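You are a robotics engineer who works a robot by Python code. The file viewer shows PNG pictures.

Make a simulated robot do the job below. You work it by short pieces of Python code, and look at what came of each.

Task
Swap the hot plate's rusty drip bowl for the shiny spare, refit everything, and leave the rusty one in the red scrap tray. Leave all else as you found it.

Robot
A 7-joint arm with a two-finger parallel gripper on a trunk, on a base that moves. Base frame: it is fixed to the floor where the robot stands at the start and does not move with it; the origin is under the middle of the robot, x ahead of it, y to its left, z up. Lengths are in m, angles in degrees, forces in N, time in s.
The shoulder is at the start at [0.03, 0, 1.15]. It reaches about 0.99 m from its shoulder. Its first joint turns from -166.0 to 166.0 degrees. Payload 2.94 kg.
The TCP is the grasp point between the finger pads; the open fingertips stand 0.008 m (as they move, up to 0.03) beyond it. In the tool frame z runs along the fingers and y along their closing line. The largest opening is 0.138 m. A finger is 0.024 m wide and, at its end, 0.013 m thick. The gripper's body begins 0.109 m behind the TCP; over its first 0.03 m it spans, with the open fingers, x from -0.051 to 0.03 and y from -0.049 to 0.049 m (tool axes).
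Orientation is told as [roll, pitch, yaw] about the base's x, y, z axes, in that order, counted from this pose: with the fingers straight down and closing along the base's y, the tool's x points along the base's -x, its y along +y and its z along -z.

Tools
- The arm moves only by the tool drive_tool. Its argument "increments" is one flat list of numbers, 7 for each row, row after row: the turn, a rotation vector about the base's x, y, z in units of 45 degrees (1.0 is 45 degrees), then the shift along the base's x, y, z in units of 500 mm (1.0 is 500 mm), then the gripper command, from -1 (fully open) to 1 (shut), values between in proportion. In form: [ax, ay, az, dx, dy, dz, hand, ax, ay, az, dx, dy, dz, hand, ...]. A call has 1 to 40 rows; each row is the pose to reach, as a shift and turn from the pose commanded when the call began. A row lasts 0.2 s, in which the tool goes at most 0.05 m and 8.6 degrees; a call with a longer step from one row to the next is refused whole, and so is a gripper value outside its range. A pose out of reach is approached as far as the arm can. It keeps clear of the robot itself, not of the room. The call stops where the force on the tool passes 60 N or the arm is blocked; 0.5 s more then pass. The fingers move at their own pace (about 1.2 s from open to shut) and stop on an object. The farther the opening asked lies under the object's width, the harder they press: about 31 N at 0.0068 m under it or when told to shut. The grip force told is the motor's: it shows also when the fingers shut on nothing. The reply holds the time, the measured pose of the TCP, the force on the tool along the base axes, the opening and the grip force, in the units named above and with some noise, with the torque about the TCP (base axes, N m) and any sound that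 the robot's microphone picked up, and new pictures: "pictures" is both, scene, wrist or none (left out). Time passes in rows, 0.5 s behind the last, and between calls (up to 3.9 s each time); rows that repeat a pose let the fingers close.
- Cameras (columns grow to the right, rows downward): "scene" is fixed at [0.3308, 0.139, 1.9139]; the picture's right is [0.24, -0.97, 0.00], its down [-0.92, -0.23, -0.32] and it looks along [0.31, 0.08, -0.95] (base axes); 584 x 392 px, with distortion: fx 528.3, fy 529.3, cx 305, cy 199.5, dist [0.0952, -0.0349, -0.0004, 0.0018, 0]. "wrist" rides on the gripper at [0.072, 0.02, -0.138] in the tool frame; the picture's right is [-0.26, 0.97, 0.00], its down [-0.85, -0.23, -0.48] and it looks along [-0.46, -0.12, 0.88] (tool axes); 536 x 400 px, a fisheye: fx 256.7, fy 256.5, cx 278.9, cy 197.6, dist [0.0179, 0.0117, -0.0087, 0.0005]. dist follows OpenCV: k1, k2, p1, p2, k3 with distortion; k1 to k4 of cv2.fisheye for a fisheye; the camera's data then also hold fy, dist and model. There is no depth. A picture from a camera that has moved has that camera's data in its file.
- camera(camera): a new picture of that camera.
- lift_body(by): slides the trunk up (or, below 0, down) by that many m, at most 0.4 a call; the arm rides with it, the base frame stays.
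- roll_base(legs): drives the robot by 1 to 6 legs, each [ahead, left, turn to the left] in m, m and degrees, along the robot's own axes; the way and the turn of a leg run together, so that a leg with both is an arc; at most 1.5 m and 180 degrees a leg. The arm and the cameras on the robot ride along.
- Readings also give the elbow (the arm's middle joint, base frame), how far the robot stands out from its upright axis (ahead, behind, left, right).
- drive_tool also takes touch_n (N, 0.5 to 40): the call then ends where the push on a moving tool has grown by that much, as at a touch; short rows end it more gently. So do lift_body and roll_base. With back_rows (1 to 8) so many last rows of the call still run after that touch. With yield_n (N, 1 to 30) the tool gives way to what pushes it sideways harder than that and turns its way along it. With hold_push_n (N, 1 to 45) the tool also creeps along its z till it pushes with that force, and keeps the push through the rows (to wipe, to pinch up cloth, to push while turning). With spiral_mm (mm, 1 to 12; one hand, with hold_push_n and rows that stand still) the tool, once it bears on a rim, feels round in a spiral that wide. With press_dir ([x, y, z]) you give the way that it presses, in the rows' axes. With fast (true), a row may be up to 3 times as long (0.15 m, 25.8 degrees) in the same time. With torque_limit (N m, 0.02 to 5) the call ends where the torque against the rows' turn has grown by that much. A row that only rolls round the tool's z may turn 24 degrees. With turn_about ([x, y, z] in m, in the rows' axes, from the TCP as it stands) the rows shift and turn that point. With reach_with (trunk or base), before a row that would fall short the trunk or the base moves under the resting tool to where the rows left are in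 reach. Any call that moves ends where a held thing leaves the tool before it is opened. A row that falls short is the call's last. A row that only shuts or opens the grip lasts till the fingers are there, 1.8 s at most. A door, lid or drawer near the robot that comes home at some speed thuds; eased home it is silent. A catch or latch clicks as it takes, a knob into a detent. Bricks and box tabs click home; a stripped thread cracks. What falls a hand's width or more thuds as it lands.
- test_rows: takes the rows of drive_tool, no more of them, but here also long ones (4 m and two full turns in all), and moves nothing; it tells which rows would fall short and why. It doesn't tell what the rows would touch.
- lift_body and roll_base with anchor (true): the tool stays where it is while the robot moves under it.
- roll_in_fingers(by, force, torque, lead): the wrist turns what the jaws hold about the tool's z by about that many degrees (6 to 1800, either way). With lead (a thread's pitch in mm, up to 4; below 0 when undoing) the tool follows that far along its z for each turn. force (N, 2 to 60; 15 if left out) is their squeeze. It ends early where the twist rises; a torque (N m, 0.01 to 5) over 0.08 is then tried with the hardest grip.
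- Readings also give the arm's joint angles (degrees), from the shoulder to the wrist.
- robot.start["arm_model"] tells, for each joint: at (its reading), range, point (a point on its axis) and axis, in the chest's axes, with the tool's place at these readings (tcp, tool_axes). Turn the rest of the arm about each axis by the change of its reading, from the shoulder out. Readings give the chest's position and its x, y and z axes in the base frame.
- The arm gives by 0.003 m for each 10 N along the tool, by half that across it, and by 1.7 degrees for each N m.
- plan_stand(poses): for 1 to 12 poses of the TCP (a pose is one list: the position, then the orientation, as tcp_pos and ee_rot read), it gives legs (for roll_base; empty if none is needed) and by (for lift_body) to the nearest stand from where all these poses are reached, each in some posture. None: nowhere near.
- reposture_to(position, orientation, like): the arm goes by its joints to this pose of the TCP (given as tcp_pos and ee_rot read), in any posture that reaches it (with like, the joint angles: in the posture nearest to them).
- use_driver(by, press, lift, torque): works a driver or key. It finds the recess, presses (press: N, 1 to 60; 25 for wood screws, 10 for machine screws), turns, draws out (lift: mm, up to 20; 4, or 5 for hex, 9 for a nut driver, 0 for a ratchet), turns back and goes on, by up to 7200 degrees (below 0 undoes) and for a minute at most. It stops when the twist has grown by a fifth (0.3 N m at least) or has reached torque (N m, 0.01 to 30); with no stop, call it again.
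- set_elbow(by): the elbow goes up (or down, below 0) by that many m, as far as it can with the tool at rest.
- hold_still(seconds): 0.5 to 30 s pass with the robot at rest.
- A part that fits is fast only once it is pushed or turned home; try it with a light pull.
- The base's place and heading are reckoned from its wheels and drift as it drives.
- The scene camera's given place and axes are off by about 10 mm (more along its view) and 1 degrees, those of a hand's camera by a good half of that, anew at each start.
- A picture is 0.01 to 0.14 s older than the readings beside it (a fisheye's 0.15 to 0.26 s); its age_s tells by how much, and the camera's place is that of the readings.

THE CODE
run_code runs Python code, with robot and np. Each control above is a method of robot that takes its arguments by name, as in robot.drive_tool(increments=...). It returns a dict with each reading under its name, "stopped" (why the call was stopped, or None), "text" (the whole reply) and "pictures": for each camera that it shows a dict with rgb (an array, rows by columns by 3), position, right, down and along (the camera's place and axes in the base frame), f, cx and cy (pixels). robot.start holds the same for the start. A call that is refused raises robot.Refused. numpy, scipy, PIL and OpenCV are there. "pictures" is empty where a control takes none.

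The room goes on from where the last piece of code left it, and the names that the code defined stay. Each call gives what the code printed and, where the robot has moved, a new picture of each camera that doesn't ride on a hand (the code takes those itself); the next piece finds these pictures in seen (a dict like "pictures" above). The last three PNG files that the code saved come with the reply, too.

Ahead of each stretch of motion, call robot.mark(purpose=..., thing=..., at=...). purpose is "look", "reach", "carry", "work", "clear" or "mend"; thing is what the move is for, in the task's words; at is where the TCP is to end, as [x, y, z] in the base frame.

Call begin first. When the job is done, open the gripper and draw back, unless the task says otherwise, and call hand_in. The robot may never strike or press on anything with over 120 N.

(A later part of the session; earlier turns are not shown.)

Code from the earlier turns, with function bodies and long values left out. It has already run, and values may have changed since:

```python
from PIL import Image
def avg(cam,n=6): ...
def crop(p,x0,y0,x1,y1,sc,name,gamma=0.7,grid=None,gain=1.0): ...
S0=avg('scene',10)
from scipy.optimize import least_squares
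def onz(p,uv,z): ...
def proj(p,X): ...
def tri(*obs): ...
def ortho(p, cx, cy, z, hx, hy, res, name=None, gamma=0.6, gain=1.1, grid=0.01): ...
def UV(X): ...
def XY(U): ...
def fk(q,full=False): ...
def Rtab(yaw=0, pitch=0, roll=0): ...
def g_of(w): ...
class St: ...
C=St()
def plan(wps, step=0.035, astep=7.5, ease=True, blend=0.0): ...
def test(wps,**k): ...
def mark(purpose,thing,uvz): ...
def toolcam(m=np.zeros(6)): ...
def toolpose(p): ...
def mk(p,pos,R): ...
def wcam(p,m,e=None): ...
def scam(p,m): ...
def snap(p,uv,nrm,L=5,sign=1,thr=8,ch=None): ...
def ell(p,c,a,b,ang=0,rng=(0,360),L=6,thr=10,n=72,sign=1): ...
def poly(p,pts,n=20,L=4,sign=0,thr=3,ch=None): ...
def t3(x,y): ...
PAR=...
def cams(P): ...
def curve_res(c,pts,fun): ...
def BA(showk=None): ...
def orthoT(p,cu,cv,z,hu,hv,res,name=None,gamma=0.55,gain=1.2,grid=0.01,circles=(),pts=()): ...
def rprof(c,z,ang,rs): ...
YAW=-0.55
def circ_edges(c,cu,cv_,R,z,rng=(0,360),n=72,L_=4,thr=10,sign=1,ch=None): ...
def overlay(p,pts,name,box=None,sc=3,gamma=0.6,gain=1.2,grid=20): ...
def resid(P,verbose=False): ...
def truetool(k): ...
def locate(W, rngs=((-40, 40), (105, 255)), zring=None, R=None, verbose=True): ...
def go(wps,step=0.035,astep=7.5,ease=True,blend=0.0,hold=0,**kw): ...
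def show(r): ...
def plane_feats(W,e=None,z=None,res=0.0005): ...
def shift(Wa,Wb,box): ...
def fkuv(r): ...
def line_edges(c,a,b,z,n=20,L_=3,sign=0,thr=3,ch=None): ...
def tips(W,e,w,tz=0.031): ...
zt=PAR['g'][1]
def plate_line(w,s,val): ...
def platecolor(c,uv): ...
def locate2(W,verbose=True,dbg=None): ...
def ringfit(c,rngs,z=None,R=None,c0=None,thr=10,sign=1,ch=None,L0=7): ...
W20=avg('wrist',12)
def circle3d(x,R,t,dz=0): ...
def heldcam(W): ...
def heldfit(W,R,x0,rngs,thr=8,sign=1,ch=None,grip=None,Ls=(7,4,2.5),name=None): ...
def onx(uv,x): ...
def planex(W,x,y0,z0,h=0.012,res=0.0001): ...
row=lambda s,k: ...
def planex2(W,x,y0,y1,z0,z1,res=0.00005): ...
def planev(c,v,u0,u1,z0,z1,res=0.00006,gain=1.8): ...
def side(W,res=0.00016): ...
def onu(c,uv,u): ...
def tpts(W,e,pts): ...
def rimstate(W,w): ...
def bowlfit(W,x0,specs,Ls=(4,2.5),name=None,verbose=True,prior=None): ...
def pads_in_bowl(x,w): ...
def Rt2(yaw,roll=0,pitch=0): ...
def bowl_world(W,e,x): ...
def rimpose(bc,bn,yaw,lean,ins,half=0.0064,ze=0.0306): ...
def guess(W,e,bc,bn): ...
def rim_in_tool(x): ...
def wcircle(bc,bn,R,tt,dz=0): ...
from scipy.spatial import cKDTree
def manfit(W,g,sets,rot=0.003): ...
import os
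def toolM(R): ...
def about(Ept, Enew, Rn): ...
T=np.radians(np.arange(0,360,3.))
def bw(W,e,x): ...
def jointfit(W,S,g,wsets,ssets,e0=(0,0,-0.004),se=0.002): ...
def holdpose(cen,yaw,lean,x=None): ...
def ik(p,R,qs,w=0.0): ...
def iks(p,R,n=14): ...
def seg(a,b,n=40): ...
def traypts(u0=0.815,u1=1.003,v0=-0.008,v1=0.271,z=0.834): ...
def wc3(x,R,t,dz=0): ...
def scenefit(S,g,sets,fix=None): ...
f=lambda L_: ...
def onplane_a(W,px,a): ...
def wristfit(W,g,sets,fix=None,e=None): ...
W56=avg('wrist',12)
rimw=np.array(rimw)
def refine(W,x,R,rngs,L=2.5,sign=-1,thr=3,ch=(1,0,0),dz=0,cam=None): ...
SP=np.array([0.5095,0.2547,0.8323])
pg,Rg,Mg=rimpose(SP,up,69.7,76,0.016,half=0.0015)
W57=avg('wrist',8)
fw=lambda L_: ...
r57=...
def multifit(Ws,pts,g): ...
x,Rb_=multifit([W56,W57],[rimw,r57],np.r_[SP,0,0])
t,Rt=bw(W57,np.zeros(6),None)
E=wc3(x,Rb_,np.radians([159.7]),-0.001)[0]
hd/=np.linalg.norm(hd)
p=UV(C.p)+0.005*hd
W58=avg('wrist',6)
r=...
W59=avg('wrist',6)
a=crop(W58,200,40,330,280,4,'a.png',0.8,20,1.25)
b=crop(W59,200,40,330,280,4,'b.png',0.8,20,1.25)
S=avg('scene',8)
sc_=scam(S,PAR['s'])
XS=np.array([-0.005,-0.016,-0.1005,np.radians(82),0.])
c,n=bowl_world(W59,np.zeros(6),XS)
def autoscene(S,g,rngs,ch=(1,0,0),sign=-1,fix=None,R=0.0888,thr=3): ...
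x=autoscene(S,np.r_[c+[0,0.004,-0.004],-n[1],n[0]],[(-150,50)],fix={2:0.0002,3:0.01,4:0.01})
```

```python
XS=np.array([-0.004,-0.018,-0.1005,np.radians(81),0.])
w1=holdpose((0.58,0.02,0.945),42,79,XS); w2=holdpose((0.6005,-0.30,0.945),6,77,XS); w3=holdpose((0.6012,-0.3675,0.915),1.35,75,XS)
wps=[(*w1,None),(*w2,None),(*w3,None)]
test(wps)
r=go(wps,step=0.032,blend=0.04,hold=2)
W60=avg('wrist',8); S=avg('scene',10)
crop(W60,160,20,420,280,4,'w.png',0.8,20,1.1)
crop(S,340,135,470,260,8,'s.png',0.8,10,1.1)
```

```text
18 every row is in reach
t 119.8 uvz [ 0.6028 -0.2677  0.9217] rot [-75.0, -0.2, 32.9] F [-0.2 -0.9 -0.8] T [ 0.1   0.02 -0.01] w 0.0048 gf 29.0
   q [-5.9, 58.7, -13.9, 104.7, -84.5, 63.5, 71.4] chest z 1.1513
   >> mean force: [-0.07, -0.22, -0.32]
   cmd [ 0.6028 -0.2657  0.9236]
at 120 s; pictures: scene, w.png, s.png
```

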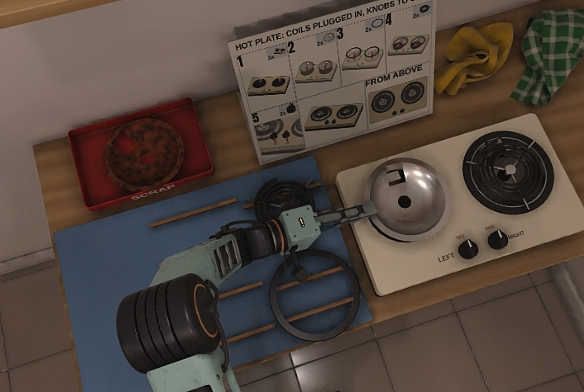

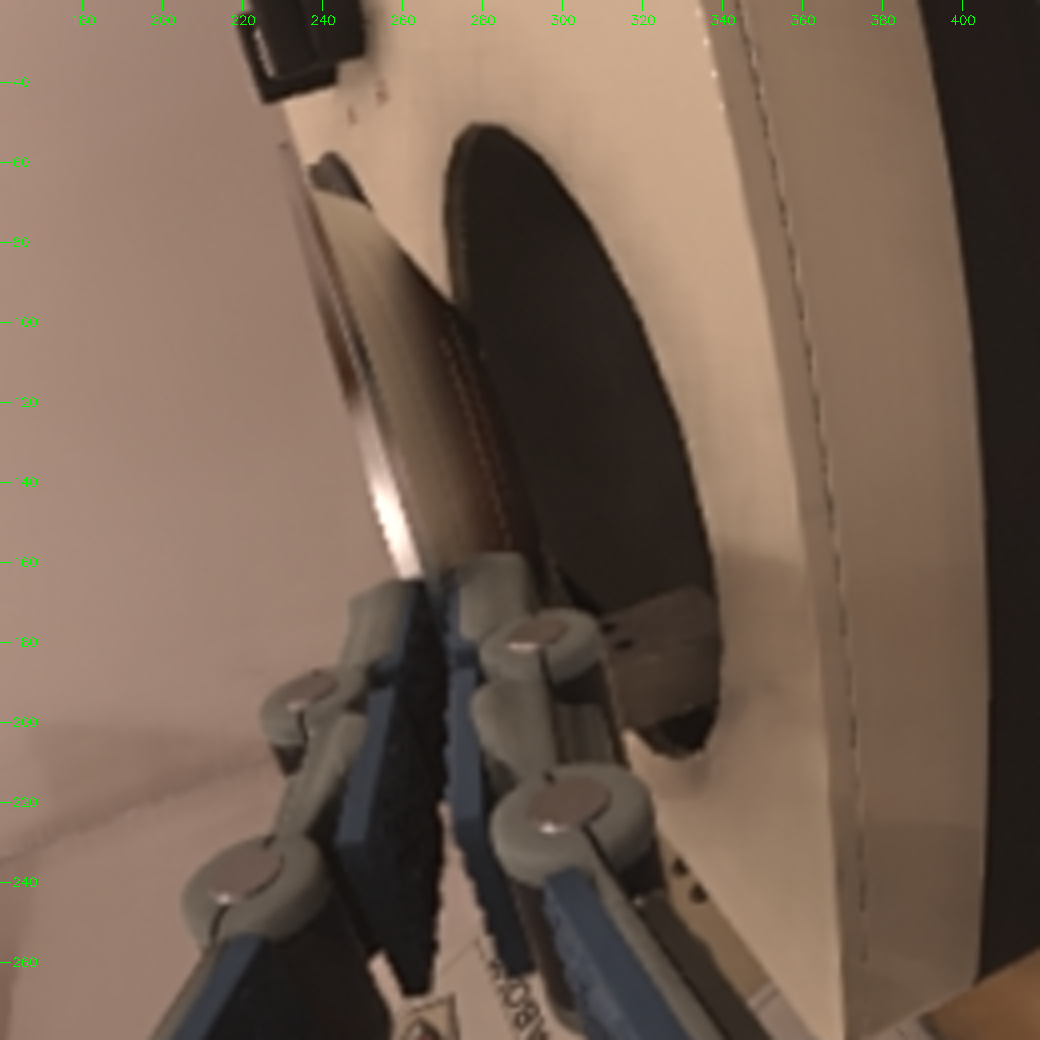

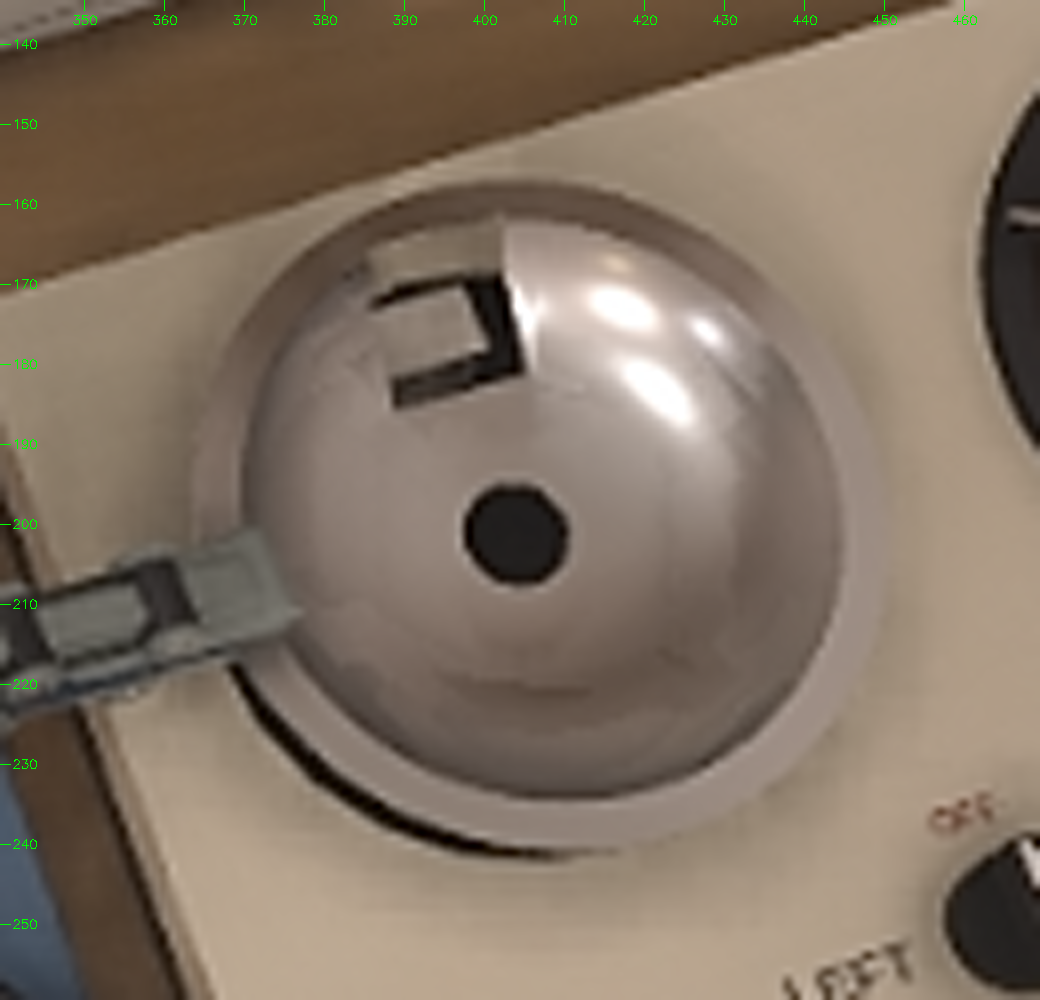

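```python
S60=S; sc_=scam(S,PAR['s'])
# well in wrist picture -> hand error
g0=np.array([0.6005,-0.3685,zt+0.004,0,0])
q=refine(W60,g0,0.079,[(10,260)],L=5,sign=1,thr=5); xw=wristfit(W60,g0,[(0.079,0,q)],fix={3:0.004,4:0.004})
q=refine(W60,xw,0.079,[(10,260)],L=2,sign=1,thr=5); xw=wristfit(W60,g0,[(0.079,0,q)],fix={3:0.004,4:0.004})
xw2=wristfit(W60,g0+[0.0013,0.0,0,0,0],[(0.079,0,q)],fix={0:0.0003,1:0.0003,3:0.01,4:0.01})
c,n=bowl_world(W60,np.zeros(6),XS)
hc=heldcam(W60); wc=wcam(W60,PAR['m'])
overlay(W60,np.vstack([proj(wc,wc3(xw,0.079,T)),proj(hc,circle3d(XS,0.0893,T)),proj(hc,circle3d(XS,0.042,T[::3],-0.0245))]),'w.png',box=(200,30,370,230),sc=6,gamma=0.8)
fs=lambda L_:[(340+a/8-.5,135+b/8-.5) for a,b in L_]
rim=fs([(191,470),(215,372),(285,268),(390,200),(510,180),(640,202),(750,265),(840,370),(888,520),(866,670),(790,780),(700,833),(560,850),(440,826),(330,768),(250,680)])
lip=fs([(243,490),(270,370),(530,222),(650,250),(760,328),(825,440),(843,550),(815,670),(735,760),(600,800),(470,785),(370,730),(305,660)])
hole=fs([(463,533),(480,494),(515,483),(552,497),(569,537),(555,573),(518,586),(480,571)])
x=scenefit(S,np.r_[c-[0,0,0.005],-n[1],n[0]],[(0.0893,0,rim),(0.0776,0,lip),(0.0135,-0.0235,hole)],fix={2:0.001,3:0.02,4:0.02})
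orthoT(sc_,x[0],x[1],x[2],0.11,0.11,0.00025,'s2.png',gamma=0.9,gain=1.3,grid=0.02,circles=[(x[0],x[1],0.0893)])
print('window outer',UV(onz(sc_,fs([(369,251)]),x[2]+0.002)),UV(onz(sc_,fs([(502,214)]),x[2]-0.002)))
print('window inner',UV(onz(sc_,fs([(393,411)]),x[2]-0.0215)),UV(onz(sc_,fs([(526,374)]),x[2]-0.0255)))
print('socket',UV(onz(sc_,fs([(466,283),(490,353)]),0.870)))
```

```text
[-0.4  0.3  0.   0.3  0.1  0.3  0.1  0.3  0.   0.2  0.1  0.4  0.3  0.3  0.1  0.4  0.5  0.1  0.2  0.7  0.1  0.3  0.1  0.2  0.3  0.3  0.2  0.1  0.2  0.2  0.2  0.1  0.2  0.1  0.1  0.1  0.2  0.1  0.3
  0.   0.   0.1  0.2  0.2  0.1  0.2  0.1  0.2  0.1  0.4  0.2  0.3  0.1  0.1  0.2  0.   0.1  0.2  0.5  0.2  0.1  0.5  3.1]
[ 0.5987 -0.3654  0.8693] [-0.1006  0.062 ]
[0.  0.4 0.  0.1 0.2 0.3 0.2 0.1 0.1 0.3 0.5 0.3 0.4 0.1 0.2 0.4 0.5 0.1 0.1 0.7 0.1 0.3 0.  0.3 0.2 0.4 0.1 0.  0.3 0.2 0.  0.  0.3 0.2 0.2 0.  0.3 0.1 0.2 0.  0.1 0.1 0.1 0.2 0.2 0.2 0.3 0.  0.2
 0.3 0.2 0.1 0.2 0.1 0.  0.1 0.2 0.1 0.3 0.1 0.1 0.2]
[ 0.5986 -0.3653  0.8691] [0.0108 0.0951]
[-5.1  0.7 -0.9 -0.1  0.   0.1  0.2  0.4  0.   0.4  0.3  0.1  0.1  0.1  0.7  0.3  0.4  0.5  0.5  0.1  0.2  0.6  0.1  0.1  0.2  0.5  0.4  0.6  0.3  0.2  0.5  0.3  0.1  0.   0.2  0.1  0.4  0.3  0.2
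  0.7  0.9  0.9  1.1  1.5  1.7  1.6  1.7  2.1  2.2  1.7  1.6  1.5  0.8  0.7  0.4  0.6  0.3  0.3  0.3  0.1  0.4  0.3  0.1  0.5]
[ 0.6003 -0.3683  0.8684] [-0.5395 -0.0669]
   bowl centre [ 0.5998 -0.3684  0.9134] dz 0.0473 slope up along u,v (deg) [0.17 6.06]
[ 0.2 -0.7 -0.7  0.   0.7  0.2  0.1  0.3  0.1  0.3  0.2  0.1  0.1  0.1  0.7  0.7  0.   0.2  0.9  0.9  0.1  0.2  0.1  0.3  0.4  0.1  0.2  0.4  0.6  0.4  0.3  0.4  0.6  0.4  0.4  0.4  0.5  0.   0.
  0.1  0.4]
[ 0.6009 -0.3696  0.9087] [ 5.2767 -0.9553]
window outer [ 0.679  -0.3523  0.9107] [ 0.6789 -0.3898  0.9067]
window inner [ 0.6427 -0.3489  0.8872] [ 0.6423 -0.3868  0.8832]
socket [[ 0.6749 -0.3853  0.87  ]
 [ 0.6544 -0.384   0.87  ]]
at 120 s; pictures: w.png, s2.png
```

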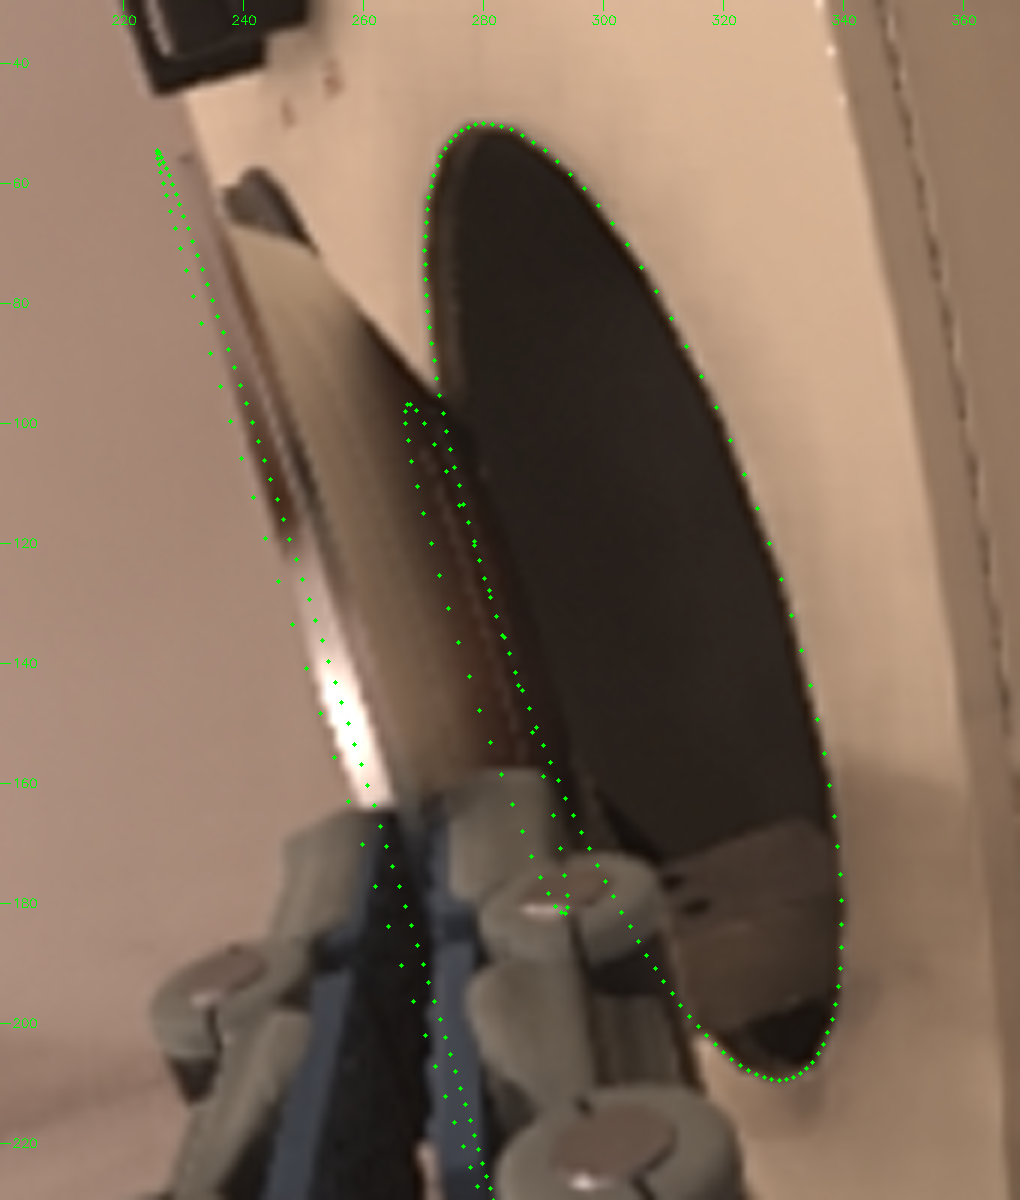

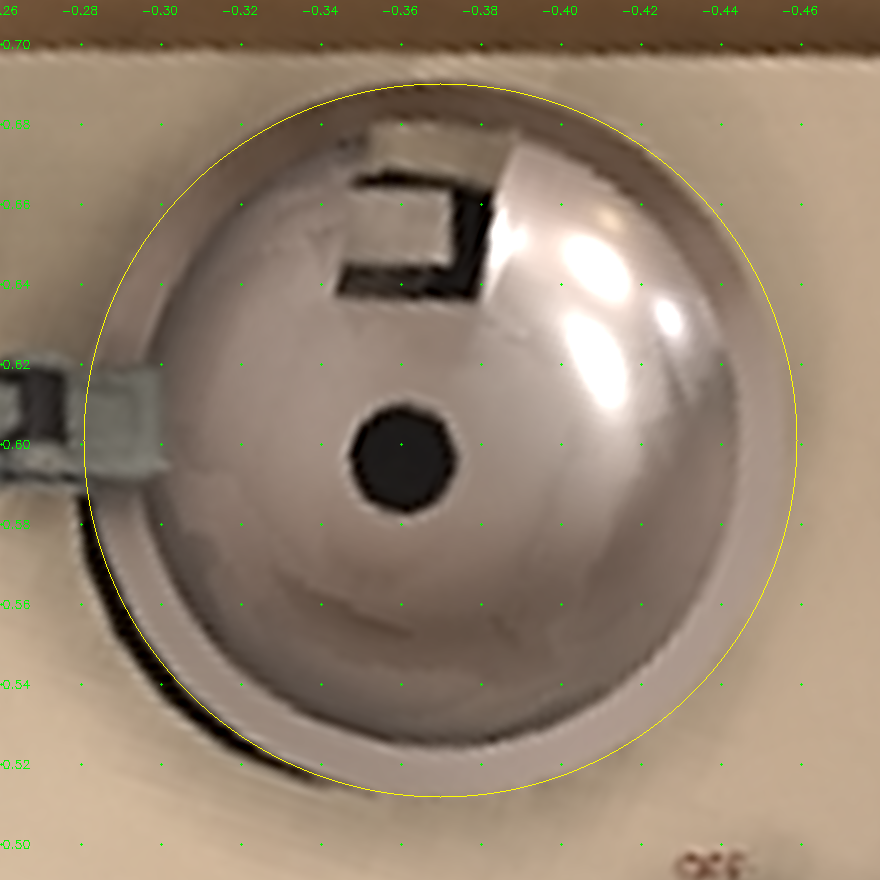

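```python
def padpose(Ecmd,lean,w,zE,yaw=1.35):
    R=Rt2(yaw,-lean); return np.array(Ecmd)-toolM(R)@np.array([0,w/2,zE]),R
Ec=UV(C.p)+toolM(C.R)@np.array([0,0.0024,0.0144]); print(Ec)
E1=Ec+[-0.0003,0.0006,-0.0246]
r=go([(*padpose(E1,73,0.0048,0.0144),None)],step=0.006,hold=2,touch_n=4)
W61=avg('wrist',8); S=avg('scene',10); S61=S
crop(W61,160,20,420,280,4,'w.png',0.8,20,1.1)
crop(S,340,135,470,260,8,'s.png',0.8,10,1.1)
```

```text
[ 0.6031 -0.279   0.9176]
t 121.6 uvz [ 0.6024 -0.2669  0.8982] rot [-73.0, -0.2, 32.8] F [-0.  -0.4 -0.9] T [ 0.11 -0.02 -0.02] w 0.0048 gf 28.8
   q [-5.1, 60.8, -13.2, 103.5, -84.3, 61.9, 72.4] chest z 1.1513
   >> mean force: [-0.15, -0.12, -0.7]
   cmd [ 0.6025 -0.2653  0.8995]
at 122 s; pictures: scene, w.png, s.png
```

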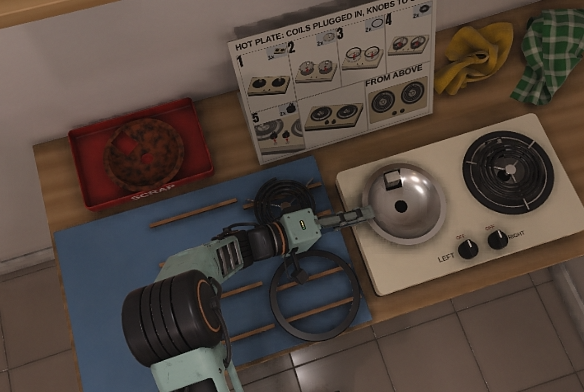

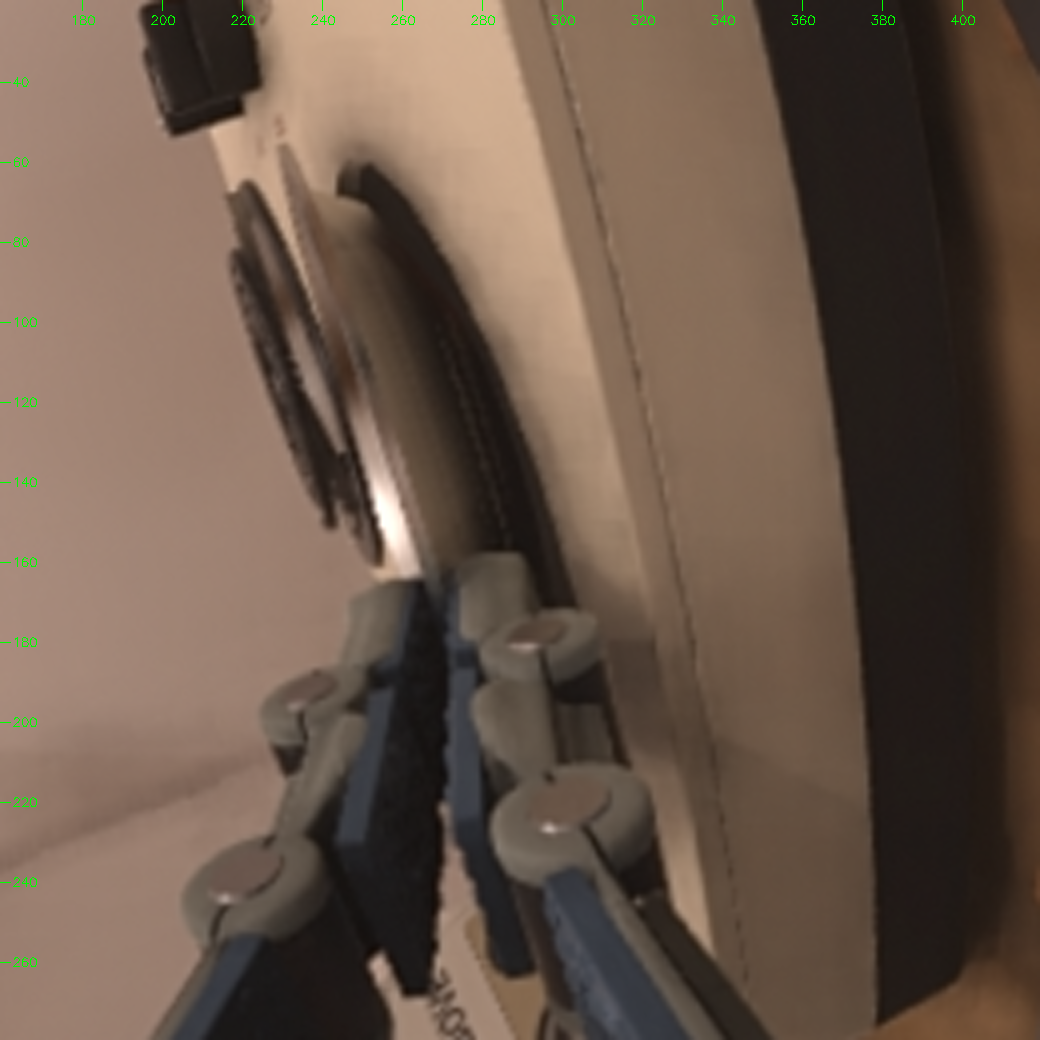

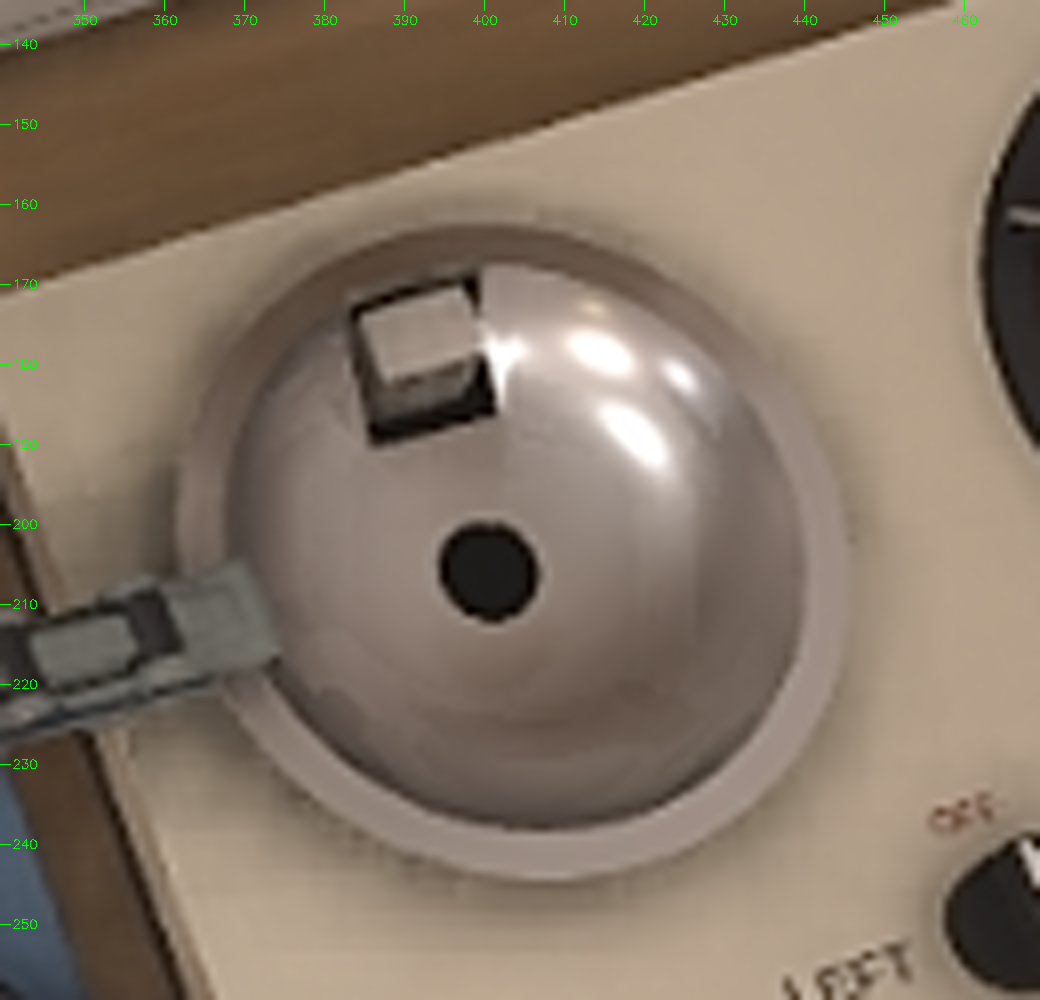

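```python
q=refine(W61,xw,0.079,[(95,200)],L=3,sign=1,thr=5); xw1=wristfit(W61,xw,[(0.079,0,q)],fix={0:0.0005,1:0.0005,3:0.004,4:0.004})
def lowpts(p,R,w):
    h=(w-0.0048)/2; loc=np.array([[0,0.0149+h,0.0275],[0,0.004+h,0.030],[0,0.0241+h,-0.012],[0,0.022+h,-0.006],[0,0.0246+h,-0.051]])
    return p+loc@toolM(R).T
print(lowpts(UV(C.last['tcp_pos']),C.R,0.0048))
sched=[(73,0.0048,0.0144,0),(72,0.0135,0.0150,-0.0025),(60,0.018,0.0160,-0.002),(48,0.021,0.0165,-0.0015),(34,0.022,0.0170,-0.002)]
for l,w,zE,dz in sched:
    p,R=padpose(E1+[0,0,dz],l,w,zE); print(l,p,(lowpts(p+[0,-0.0016,-0.0013],R,w)[:,2]).round(4))
```

```text
[ 0.4  0.1 -0.8  0.4  0.   0.3  0.3  0.2  0.3  0.2  0.1  0.1  0.1  0.2  0.1  0.4  0.2  0.1  0.4  0.4  0.   0.1  0.1  0.4  0.   0.7  1.2  1.8  0.9  0.7  0.7  0.4]
[ 0.5988 -0.3653  0.8705] [-0.1792  0.1767]
[[ 0.6029 -0.2888  0.8759]
 [ 0.6031 -0.2944  0.8856]
 [ 0.602  -0.2484  0.8787]
 [ 0.6021 -0.2547  0.8789]
 [ 0.6011 -0.2109  0.8896]]
73 [ 0.6025 -0.2653  0.8995] [0.8759 0.8856 0.8786 0.8789 0.8896]
72 [ 0.6025 -0.2662  0.9015] [0.8734 0.883  0.8769 0.877  0.8885]
60 [ 0.6026 -0.269   0.9068] [0.8731 0.8813 0.8849 0.8837 0.904 ]
48 [ 0.6027 -0.2731  0.9103] [0.8735 0.88   0.8931 0.8907 0.9188]
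34 [ 0.6028 -0.278   0.9112] [0.874  0.878  0.9016 0.8978 0.9336]
at 122 s; pictures: none, as the robot has not moved
```

```python
sched=[(60,0.018,0.0157,-0.0035),(48,0.021,0.016,-0.004),(34,0.022,0.0165,-0.005)]
wps=[(*padpose(E1+[0,-0.0003,dz],l,w,zE),g_of(w)) for l,w,zE,dz in sched]
wps+=[(*padpose(E1+[0,0.007,-0.005],24,0.022,0.0165),None),(*padpose(E1+[0,0.011,-0.004],18,0.022,0.0165),None)]
mark('clear','shiny spare drip bowl',wps[-1][0])
test([(*padpose(E1+[0,0,-0.0035],72.5,0.0135,0.0148),g_of(0.0135))]+wps,astep=5)
r=go([(*padpose(E1+[0,0,-0.0035],72.5,0.0135,0.0148),g_of(0.0135))],hold=1)
W62=avg('wrist',3); S62=avg('scene',3)
r=go(wps,step=0.006,astep=5,hold=2)
W63=avg('wrist',8); S=avg('scene',10); S63=S
crop(W63,0,0,536,400,2,'w.png',0.8,40,1.1)
a=crop(S62,340,135,470,260,5,'a.png',0.8,10,1.1); b=crop(S,340,135,470,260,5,'b.png',0.8,10,1.1)
Image.fromarray(np.hstack([a,b])).save('s.png'); os.remove('a.png'); os.remove('b.png')
```

```text
13 every row is in reach
t 122.3 uvz [ 0.6011 -0.2677  0.8989] rot [-72.3, -0.1, 33.0] F [ 0.8 -0.7 -0.3] T [0.02 0.01 0.  ] w 0.014 gf 0.4
   q [-4.8, 60.2, -13.1, 103.8, -84.2, 61.3, 71.6] chest z 1.1513
   cmd [ 0.6025 -0.2663  0.9004]
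t 125.4 uvz [ 0.6014 -0.273   0.907 ] rot [-18.1, -0.1, 33.0] F [-0.8 -0.5  0.2] T [-0.01 -0.    0.  ] w 0.0207 gf 0.1
   q [37.2, 41.2, 14.8, 97.9, -41.5, 40.6, 3.8] chest z 1.1513
   >> mean force: [0.04, 0.23, 0.27]
   cmd [ 0.6029 -0.2727  0.9081]
at 125 s; pictures: scene, w.png, s.png
```

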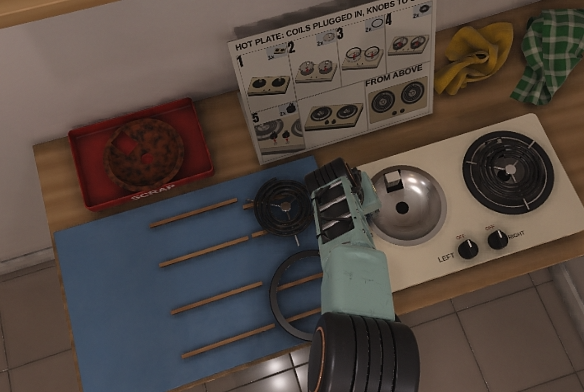

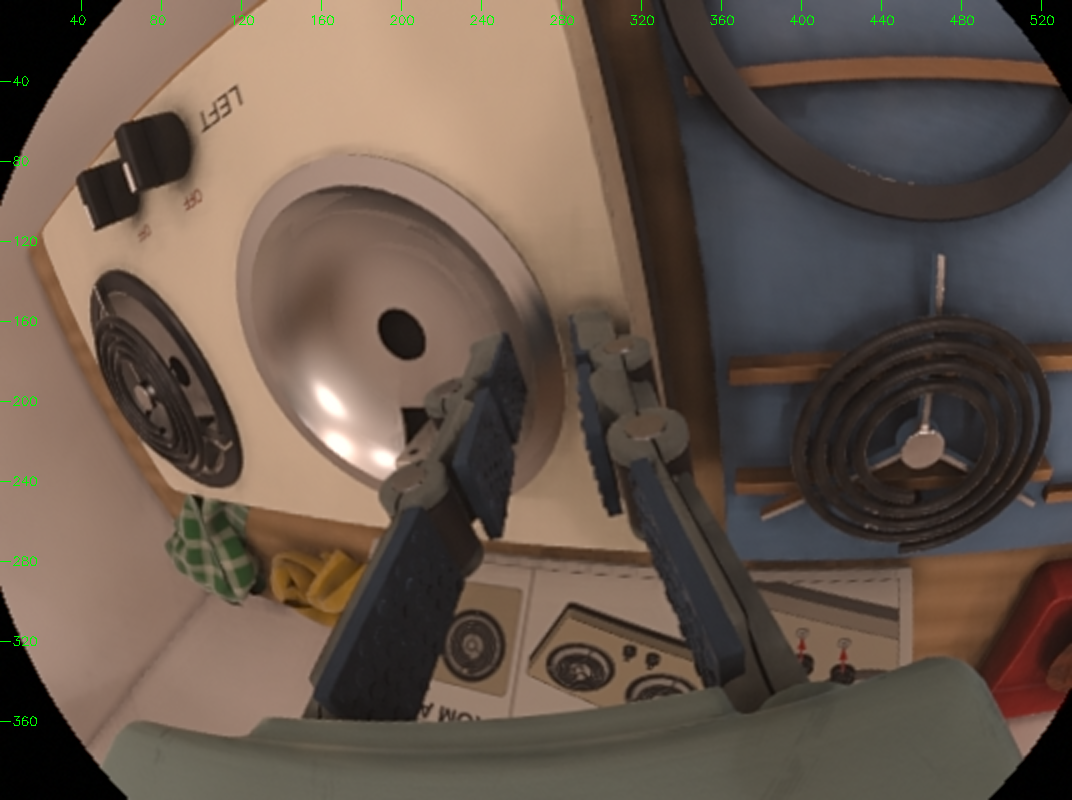

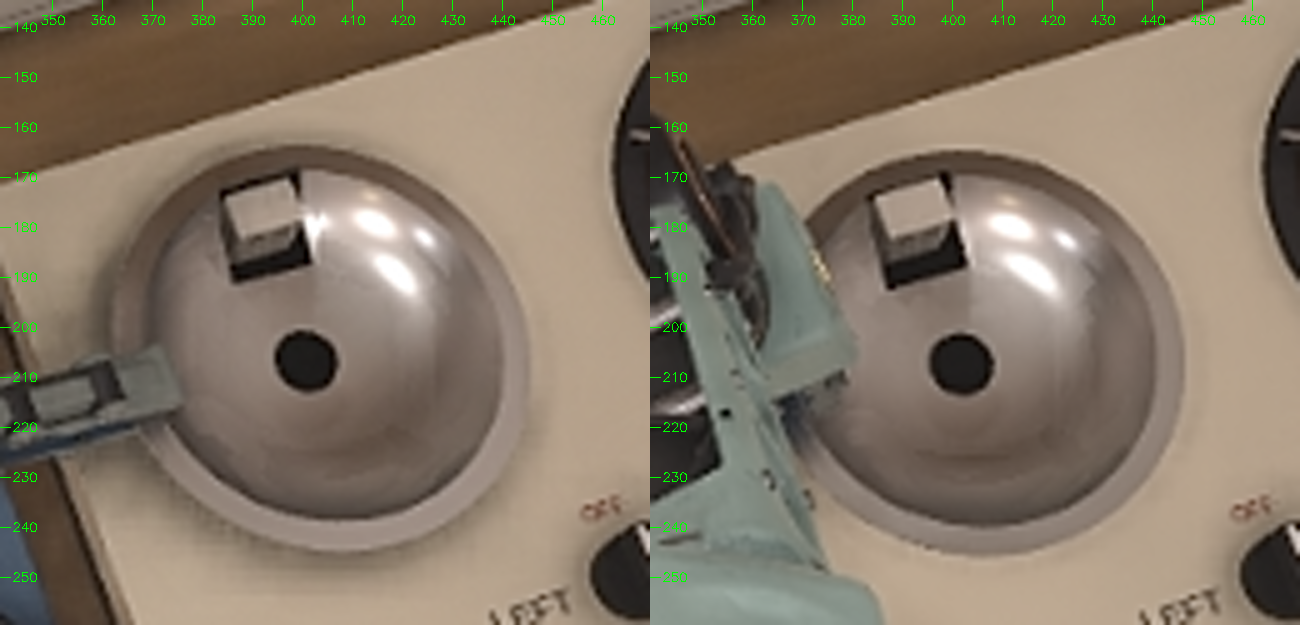

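```python
cam,e=locate2(W63)
g0=np.array([0.6005,-0.3685,zt+0.002,0,0])
q=refine(None,g0,0.0893,[(50,320)],L=3,sign=1,thr=3,ch=(1,0,0),cam=cam)
q2=refine(None,g0,0.0776,[(120,250)],L=3,sign=1,thr=3,ch=(1,0,0),cam=cam)
q3=refine(None,g0,0.0135,[(0,360)],L=3,sign=1,thr=3,ch=(1,0,0),dz=-0.0235,cam=cam)
x=wristfit(W63,g0,[(0.0893,0,q),(0.0776,0,q2),(0.0135,-0.0235,q3[::4])],e=e)
overlay(W63,np.vstack([proj(cam,wc3(g0,0.0893,T)),proj(cam,wc3(g0,0.0776,T))]),'w.png',box=(100,60,320,260),sc=5,gamma=0.8)
a=orthoT(scam(S63,PAR['s']),0.6005,-0.3685,zt+0.002,0.11,0.11,0.0004,None,gamma=0.9,gain=1.3,grid=0.02,circles=[(0.6005,-0.3685,0.0893)])
b=orthoT(scam(S0,PAR['s']),0.6005,-0.3685,zt+0.004,0.11,0.11,0.0004,None,gamma=0.7,gain=1.3,grid=0.02,circles=[(0.6005,-0.3685,0.0945)])
Image.fromarray(np.hstack([a,b])).save('s.png')
```

```text
true tcp [ 0.6006 -0.2722  0.9067] rot err [-0.11 -0.2  -0.  ] med 0.25 [('back', 32), ('front', 21)] 49 2
[0.  0.  0.  0.1 0.1 0.2 0.1 0.6 0.7 0.8 0.9 1.1 0.9 0.  0.6 1.1 1.1 1.1 1.  1.  0.9 0.7 0.7 0.8 0.9 0.7 0.8 0.6 0.5 0.4 2.  0.4 0.3 0.3 0.2 0.1 0.1 0.1 0.1 0.  0.  0.  0.2 0.3 0.1 0.3 0.1 0.  0.1
 0.  0.  0.  0.1 0.1 0.1 0.1 0.  0.  0.1 0.1 0.1 0.  0.1 0.  0.1 0.1 0.1 0.1 0.1 1.1 1.  1.  1.1 1.  1.  0.8 1.1 0.6 1.  0.9 0.9 0.5 0.6 0.6 0.2 0.2 0.2 0.1 0.2 0.1 0.1 0.1 0.1 0.3 0.2 0.2 0.  0.1
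 0.3 0.  0.2 0.2 0.  0.2 0.6 0.8 0.3 0.5 0.6 0.5 0.5 0.5 0.4 0.4 0.4 0.3 0.3 0.  0.1 0.1 0.1 0.  0.1 0.2 0. ]
[ 0.6    -0.3698  0.8675] [-0.3099 -0.0517]
at 125 s; pictures: w.png, s.png
```

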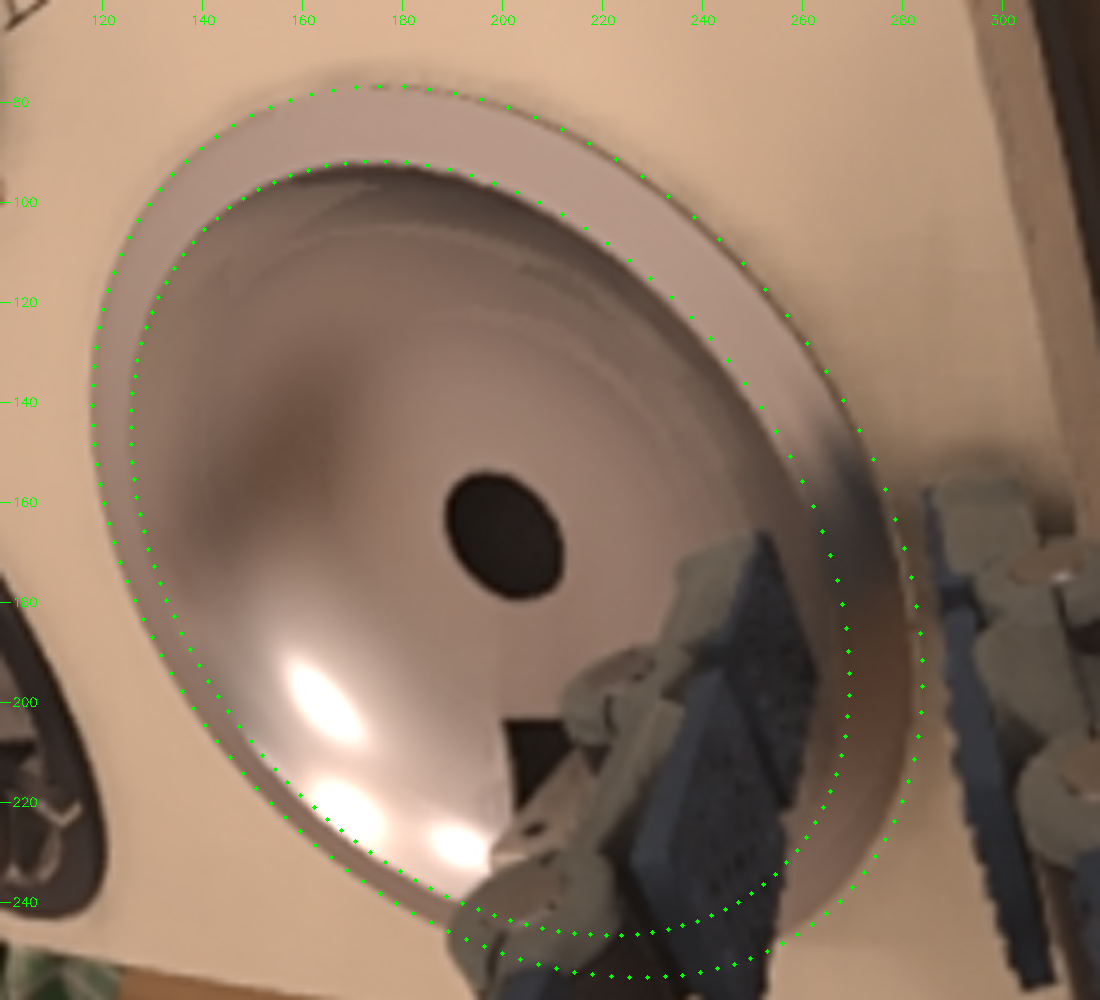

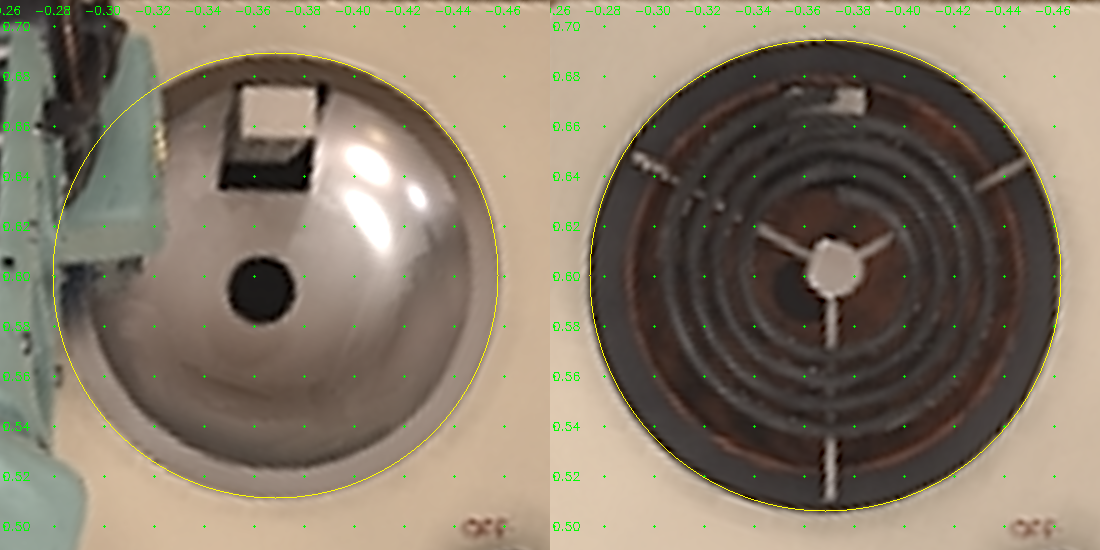

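```python
RINGPARK=np.array([0.4914,-0.0479,0.8482])
mark('reach','trim ring',RINGPARK)
p0=UV(C.p)
r=go([(p0+[-0.005,0.02,0.022],Rt2(1,-14),None),(RINGPARK+[0.008,-0.02,0.05],Rtab(YAW),g_of(0.024)),(RINGPARK+[0,0,0.012],None,None)],step=0.035,blend=0.02,hold=2)
W64=avg('wrist',8)
wc=wcam(W64,PAR['m'])
print(ringfit(wc,[(120,330)],z=0.821,R=0.0945,c0=(0.4905,-0.1345)))
overlay(W64,np.vstack([proj(wc,wc3(np.array([0.4905,-0.1345,0.821,0,0]),R_,T)) for R_ in (0.0945,0.078)]),'w.png',sc=2,gamma=0.7)
```

```text
t 128.0 uvz [ 0.4897 -0.0474  0.8585] rot [-0.1, -0.1, 30.7] F [-0.1  0.1  0. ] T [0.01 0.   0.01] w 0.0232 gf 0.0
   q [34.4, 32.0, 23.1, 129.4, -31.5, 23.7, 15.5] chest z 1.1508
   >> mean force: [0.1, 0.32, -0.25]
   cmd [ 0.4914 -0.0479  0.8602]
(array([ 0.4927, -0.1327,  0.0951]), 34, 0.14)
at 128 s; pictures: scene, w.png
```

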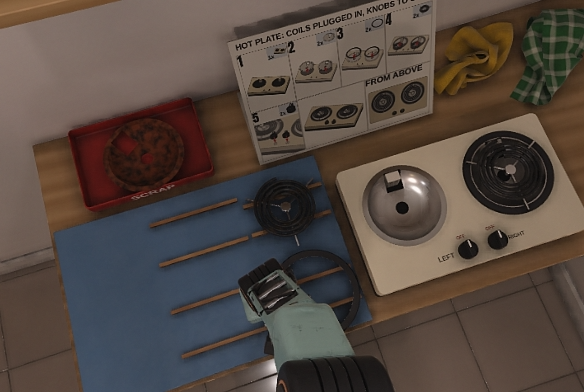

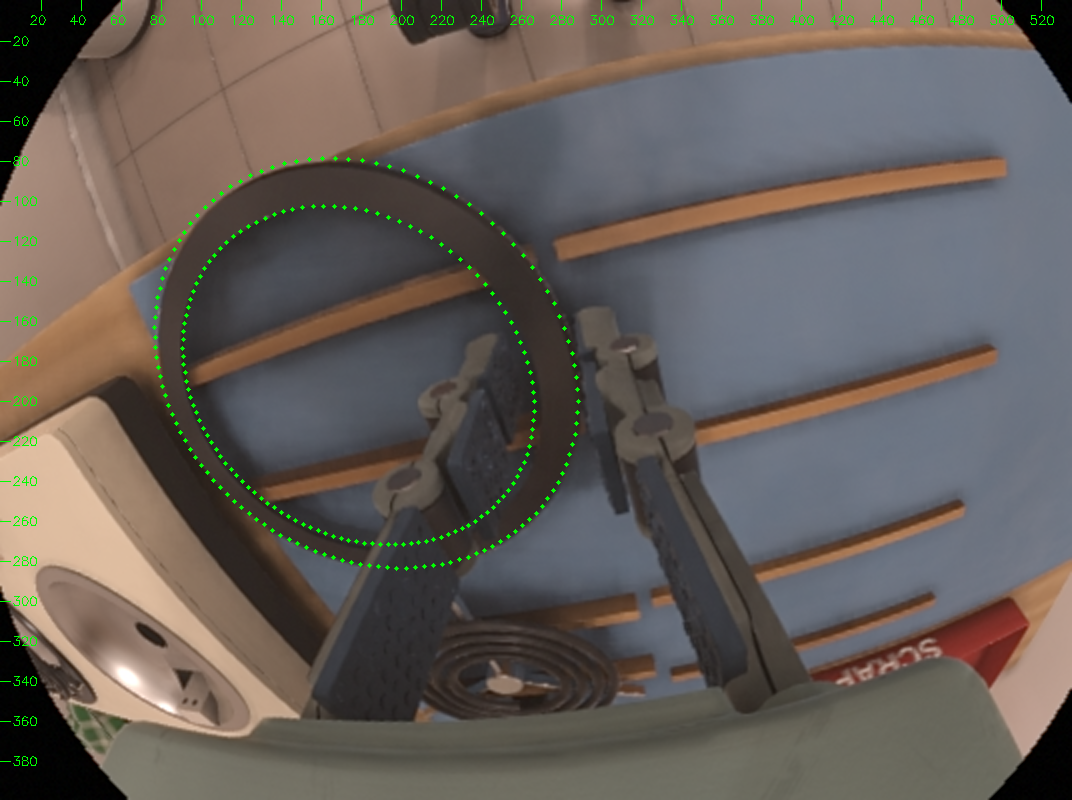

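```python
pr=np.array([0.4936,-0.0462,0.8488])
r=go([(pr,None,None)],step=0.008)
r=go([(None,None,g_of(0.0115))],hold=3)
W65=avg('wrist',6)
for W_ in (W20,W65): heldfit(W_,0.0945,[0,-0.0866,-0.027,0,0],[(110,300)],thr=5)
a=crop(W20,200,120,360,260,4,'a.png',0.7,20,1.25); b=crop(W65,200,120,360,260,4,'b.png',0.7,20,1.25)
Image.fromarray(np.hstack([a,b])).save('w.png'); os.remove('a.png'); os.remove('b.png')
```

```text
t 128.8 uvz [ 0.4928 -0.0463  0.8474] rot [-0.1, 0.0, 30.7] F [0.3 0.1 0.1] T [0.01 0.04 0.03] w 0.0232 gf 0.0
   q [32.7, 33.8, 21.4, 128.8, -32.6, 22.5, 16.7] chest z 1.1508
   cmd [ 0.4936 -0.0462  0.8488]
t 129.9 uvz [ 0.4927 -0.0464  0.8475] rot [0.0, 0.0, 30.7] F [0.  0.6 0.6] T [0.04 0.   0.01] w 0.0158 gf 14.3
   q [32.8, 33.8, 21.4, 128.8, -32.6, 22.5, 16.7] chest z 1.1508
   >> mean force: [0.19, 0.06, 0.18]
   cmd [ 0.4936 -0.0462  0.8488]
centre [-0.0016 -0.0857 -0.0298] tilt about a,b [ 0.1  -0.19] 64 0.23
centre [ 0.0001 -0.0868 -0.0244] tilt about a,b [ 0.25 -2.03] 43 0.38
at 130 s; pictures: scene, w.png
```

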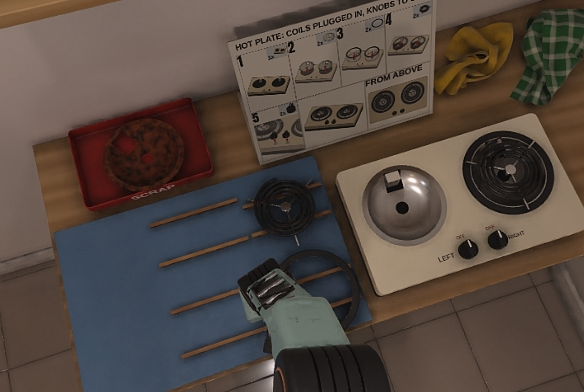

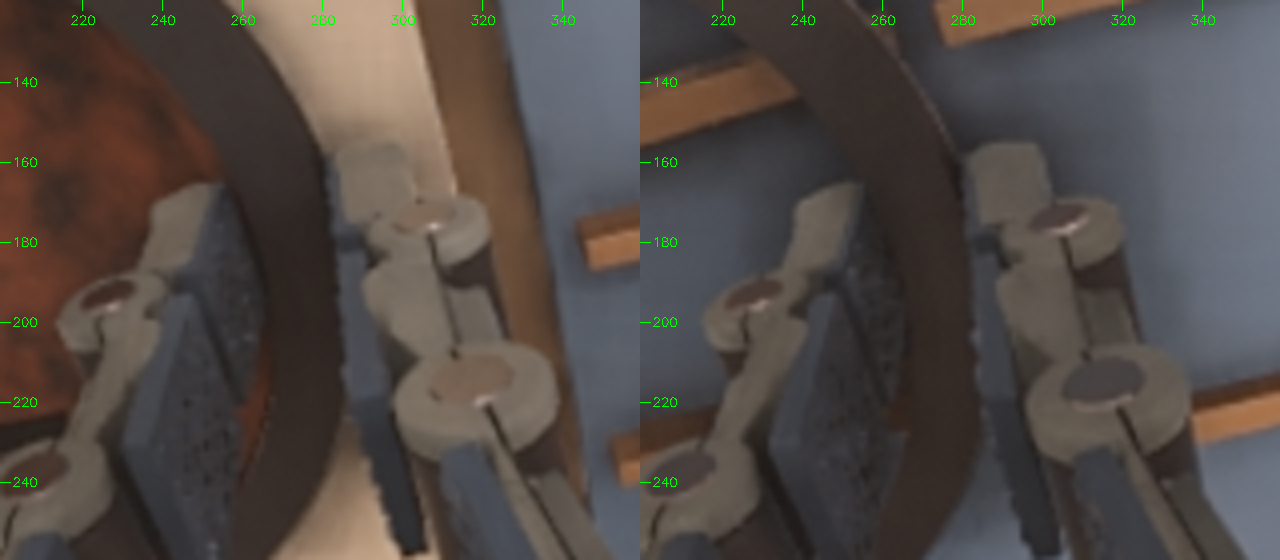

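```python
mark('carry','trim ring',[0.602,-0.2825,0.900])
r=go([(pr+[0,0,0.02],None,None),(pr+[0.004,-0.002,0.045],None,None)],step=0.014,hold=2)
W66=avg('wrist',6)
x=heldfit(W66,0.0945,[0,-0.0866,-0.027,0,0],[(100,330)],thr=4,name='w.png')
```

```text
t 131.4 uvz [ 0.4963 -0.0483  0.8924] rot [0.0, 0.0, 30.7] F [-0.1  0.3 -0.3] T [ 0.03 -0.03  0.01] w 0.0158 gf 14.9
   q [38.2, 27.9, 27.6, 128.2, -26.5, 29.3, 11.0] chest z 1.1508
   >> mean force: [-0.24, 0.22, 0.05]
   cmd [ 0.4976 -0.0482  0.8938]
centre [ 0.0003 -0.0867 -0.0263] tilt about a,b [-0.36 -0.62] 69 0.32
at 131 s; pictures: scene, w.png
```

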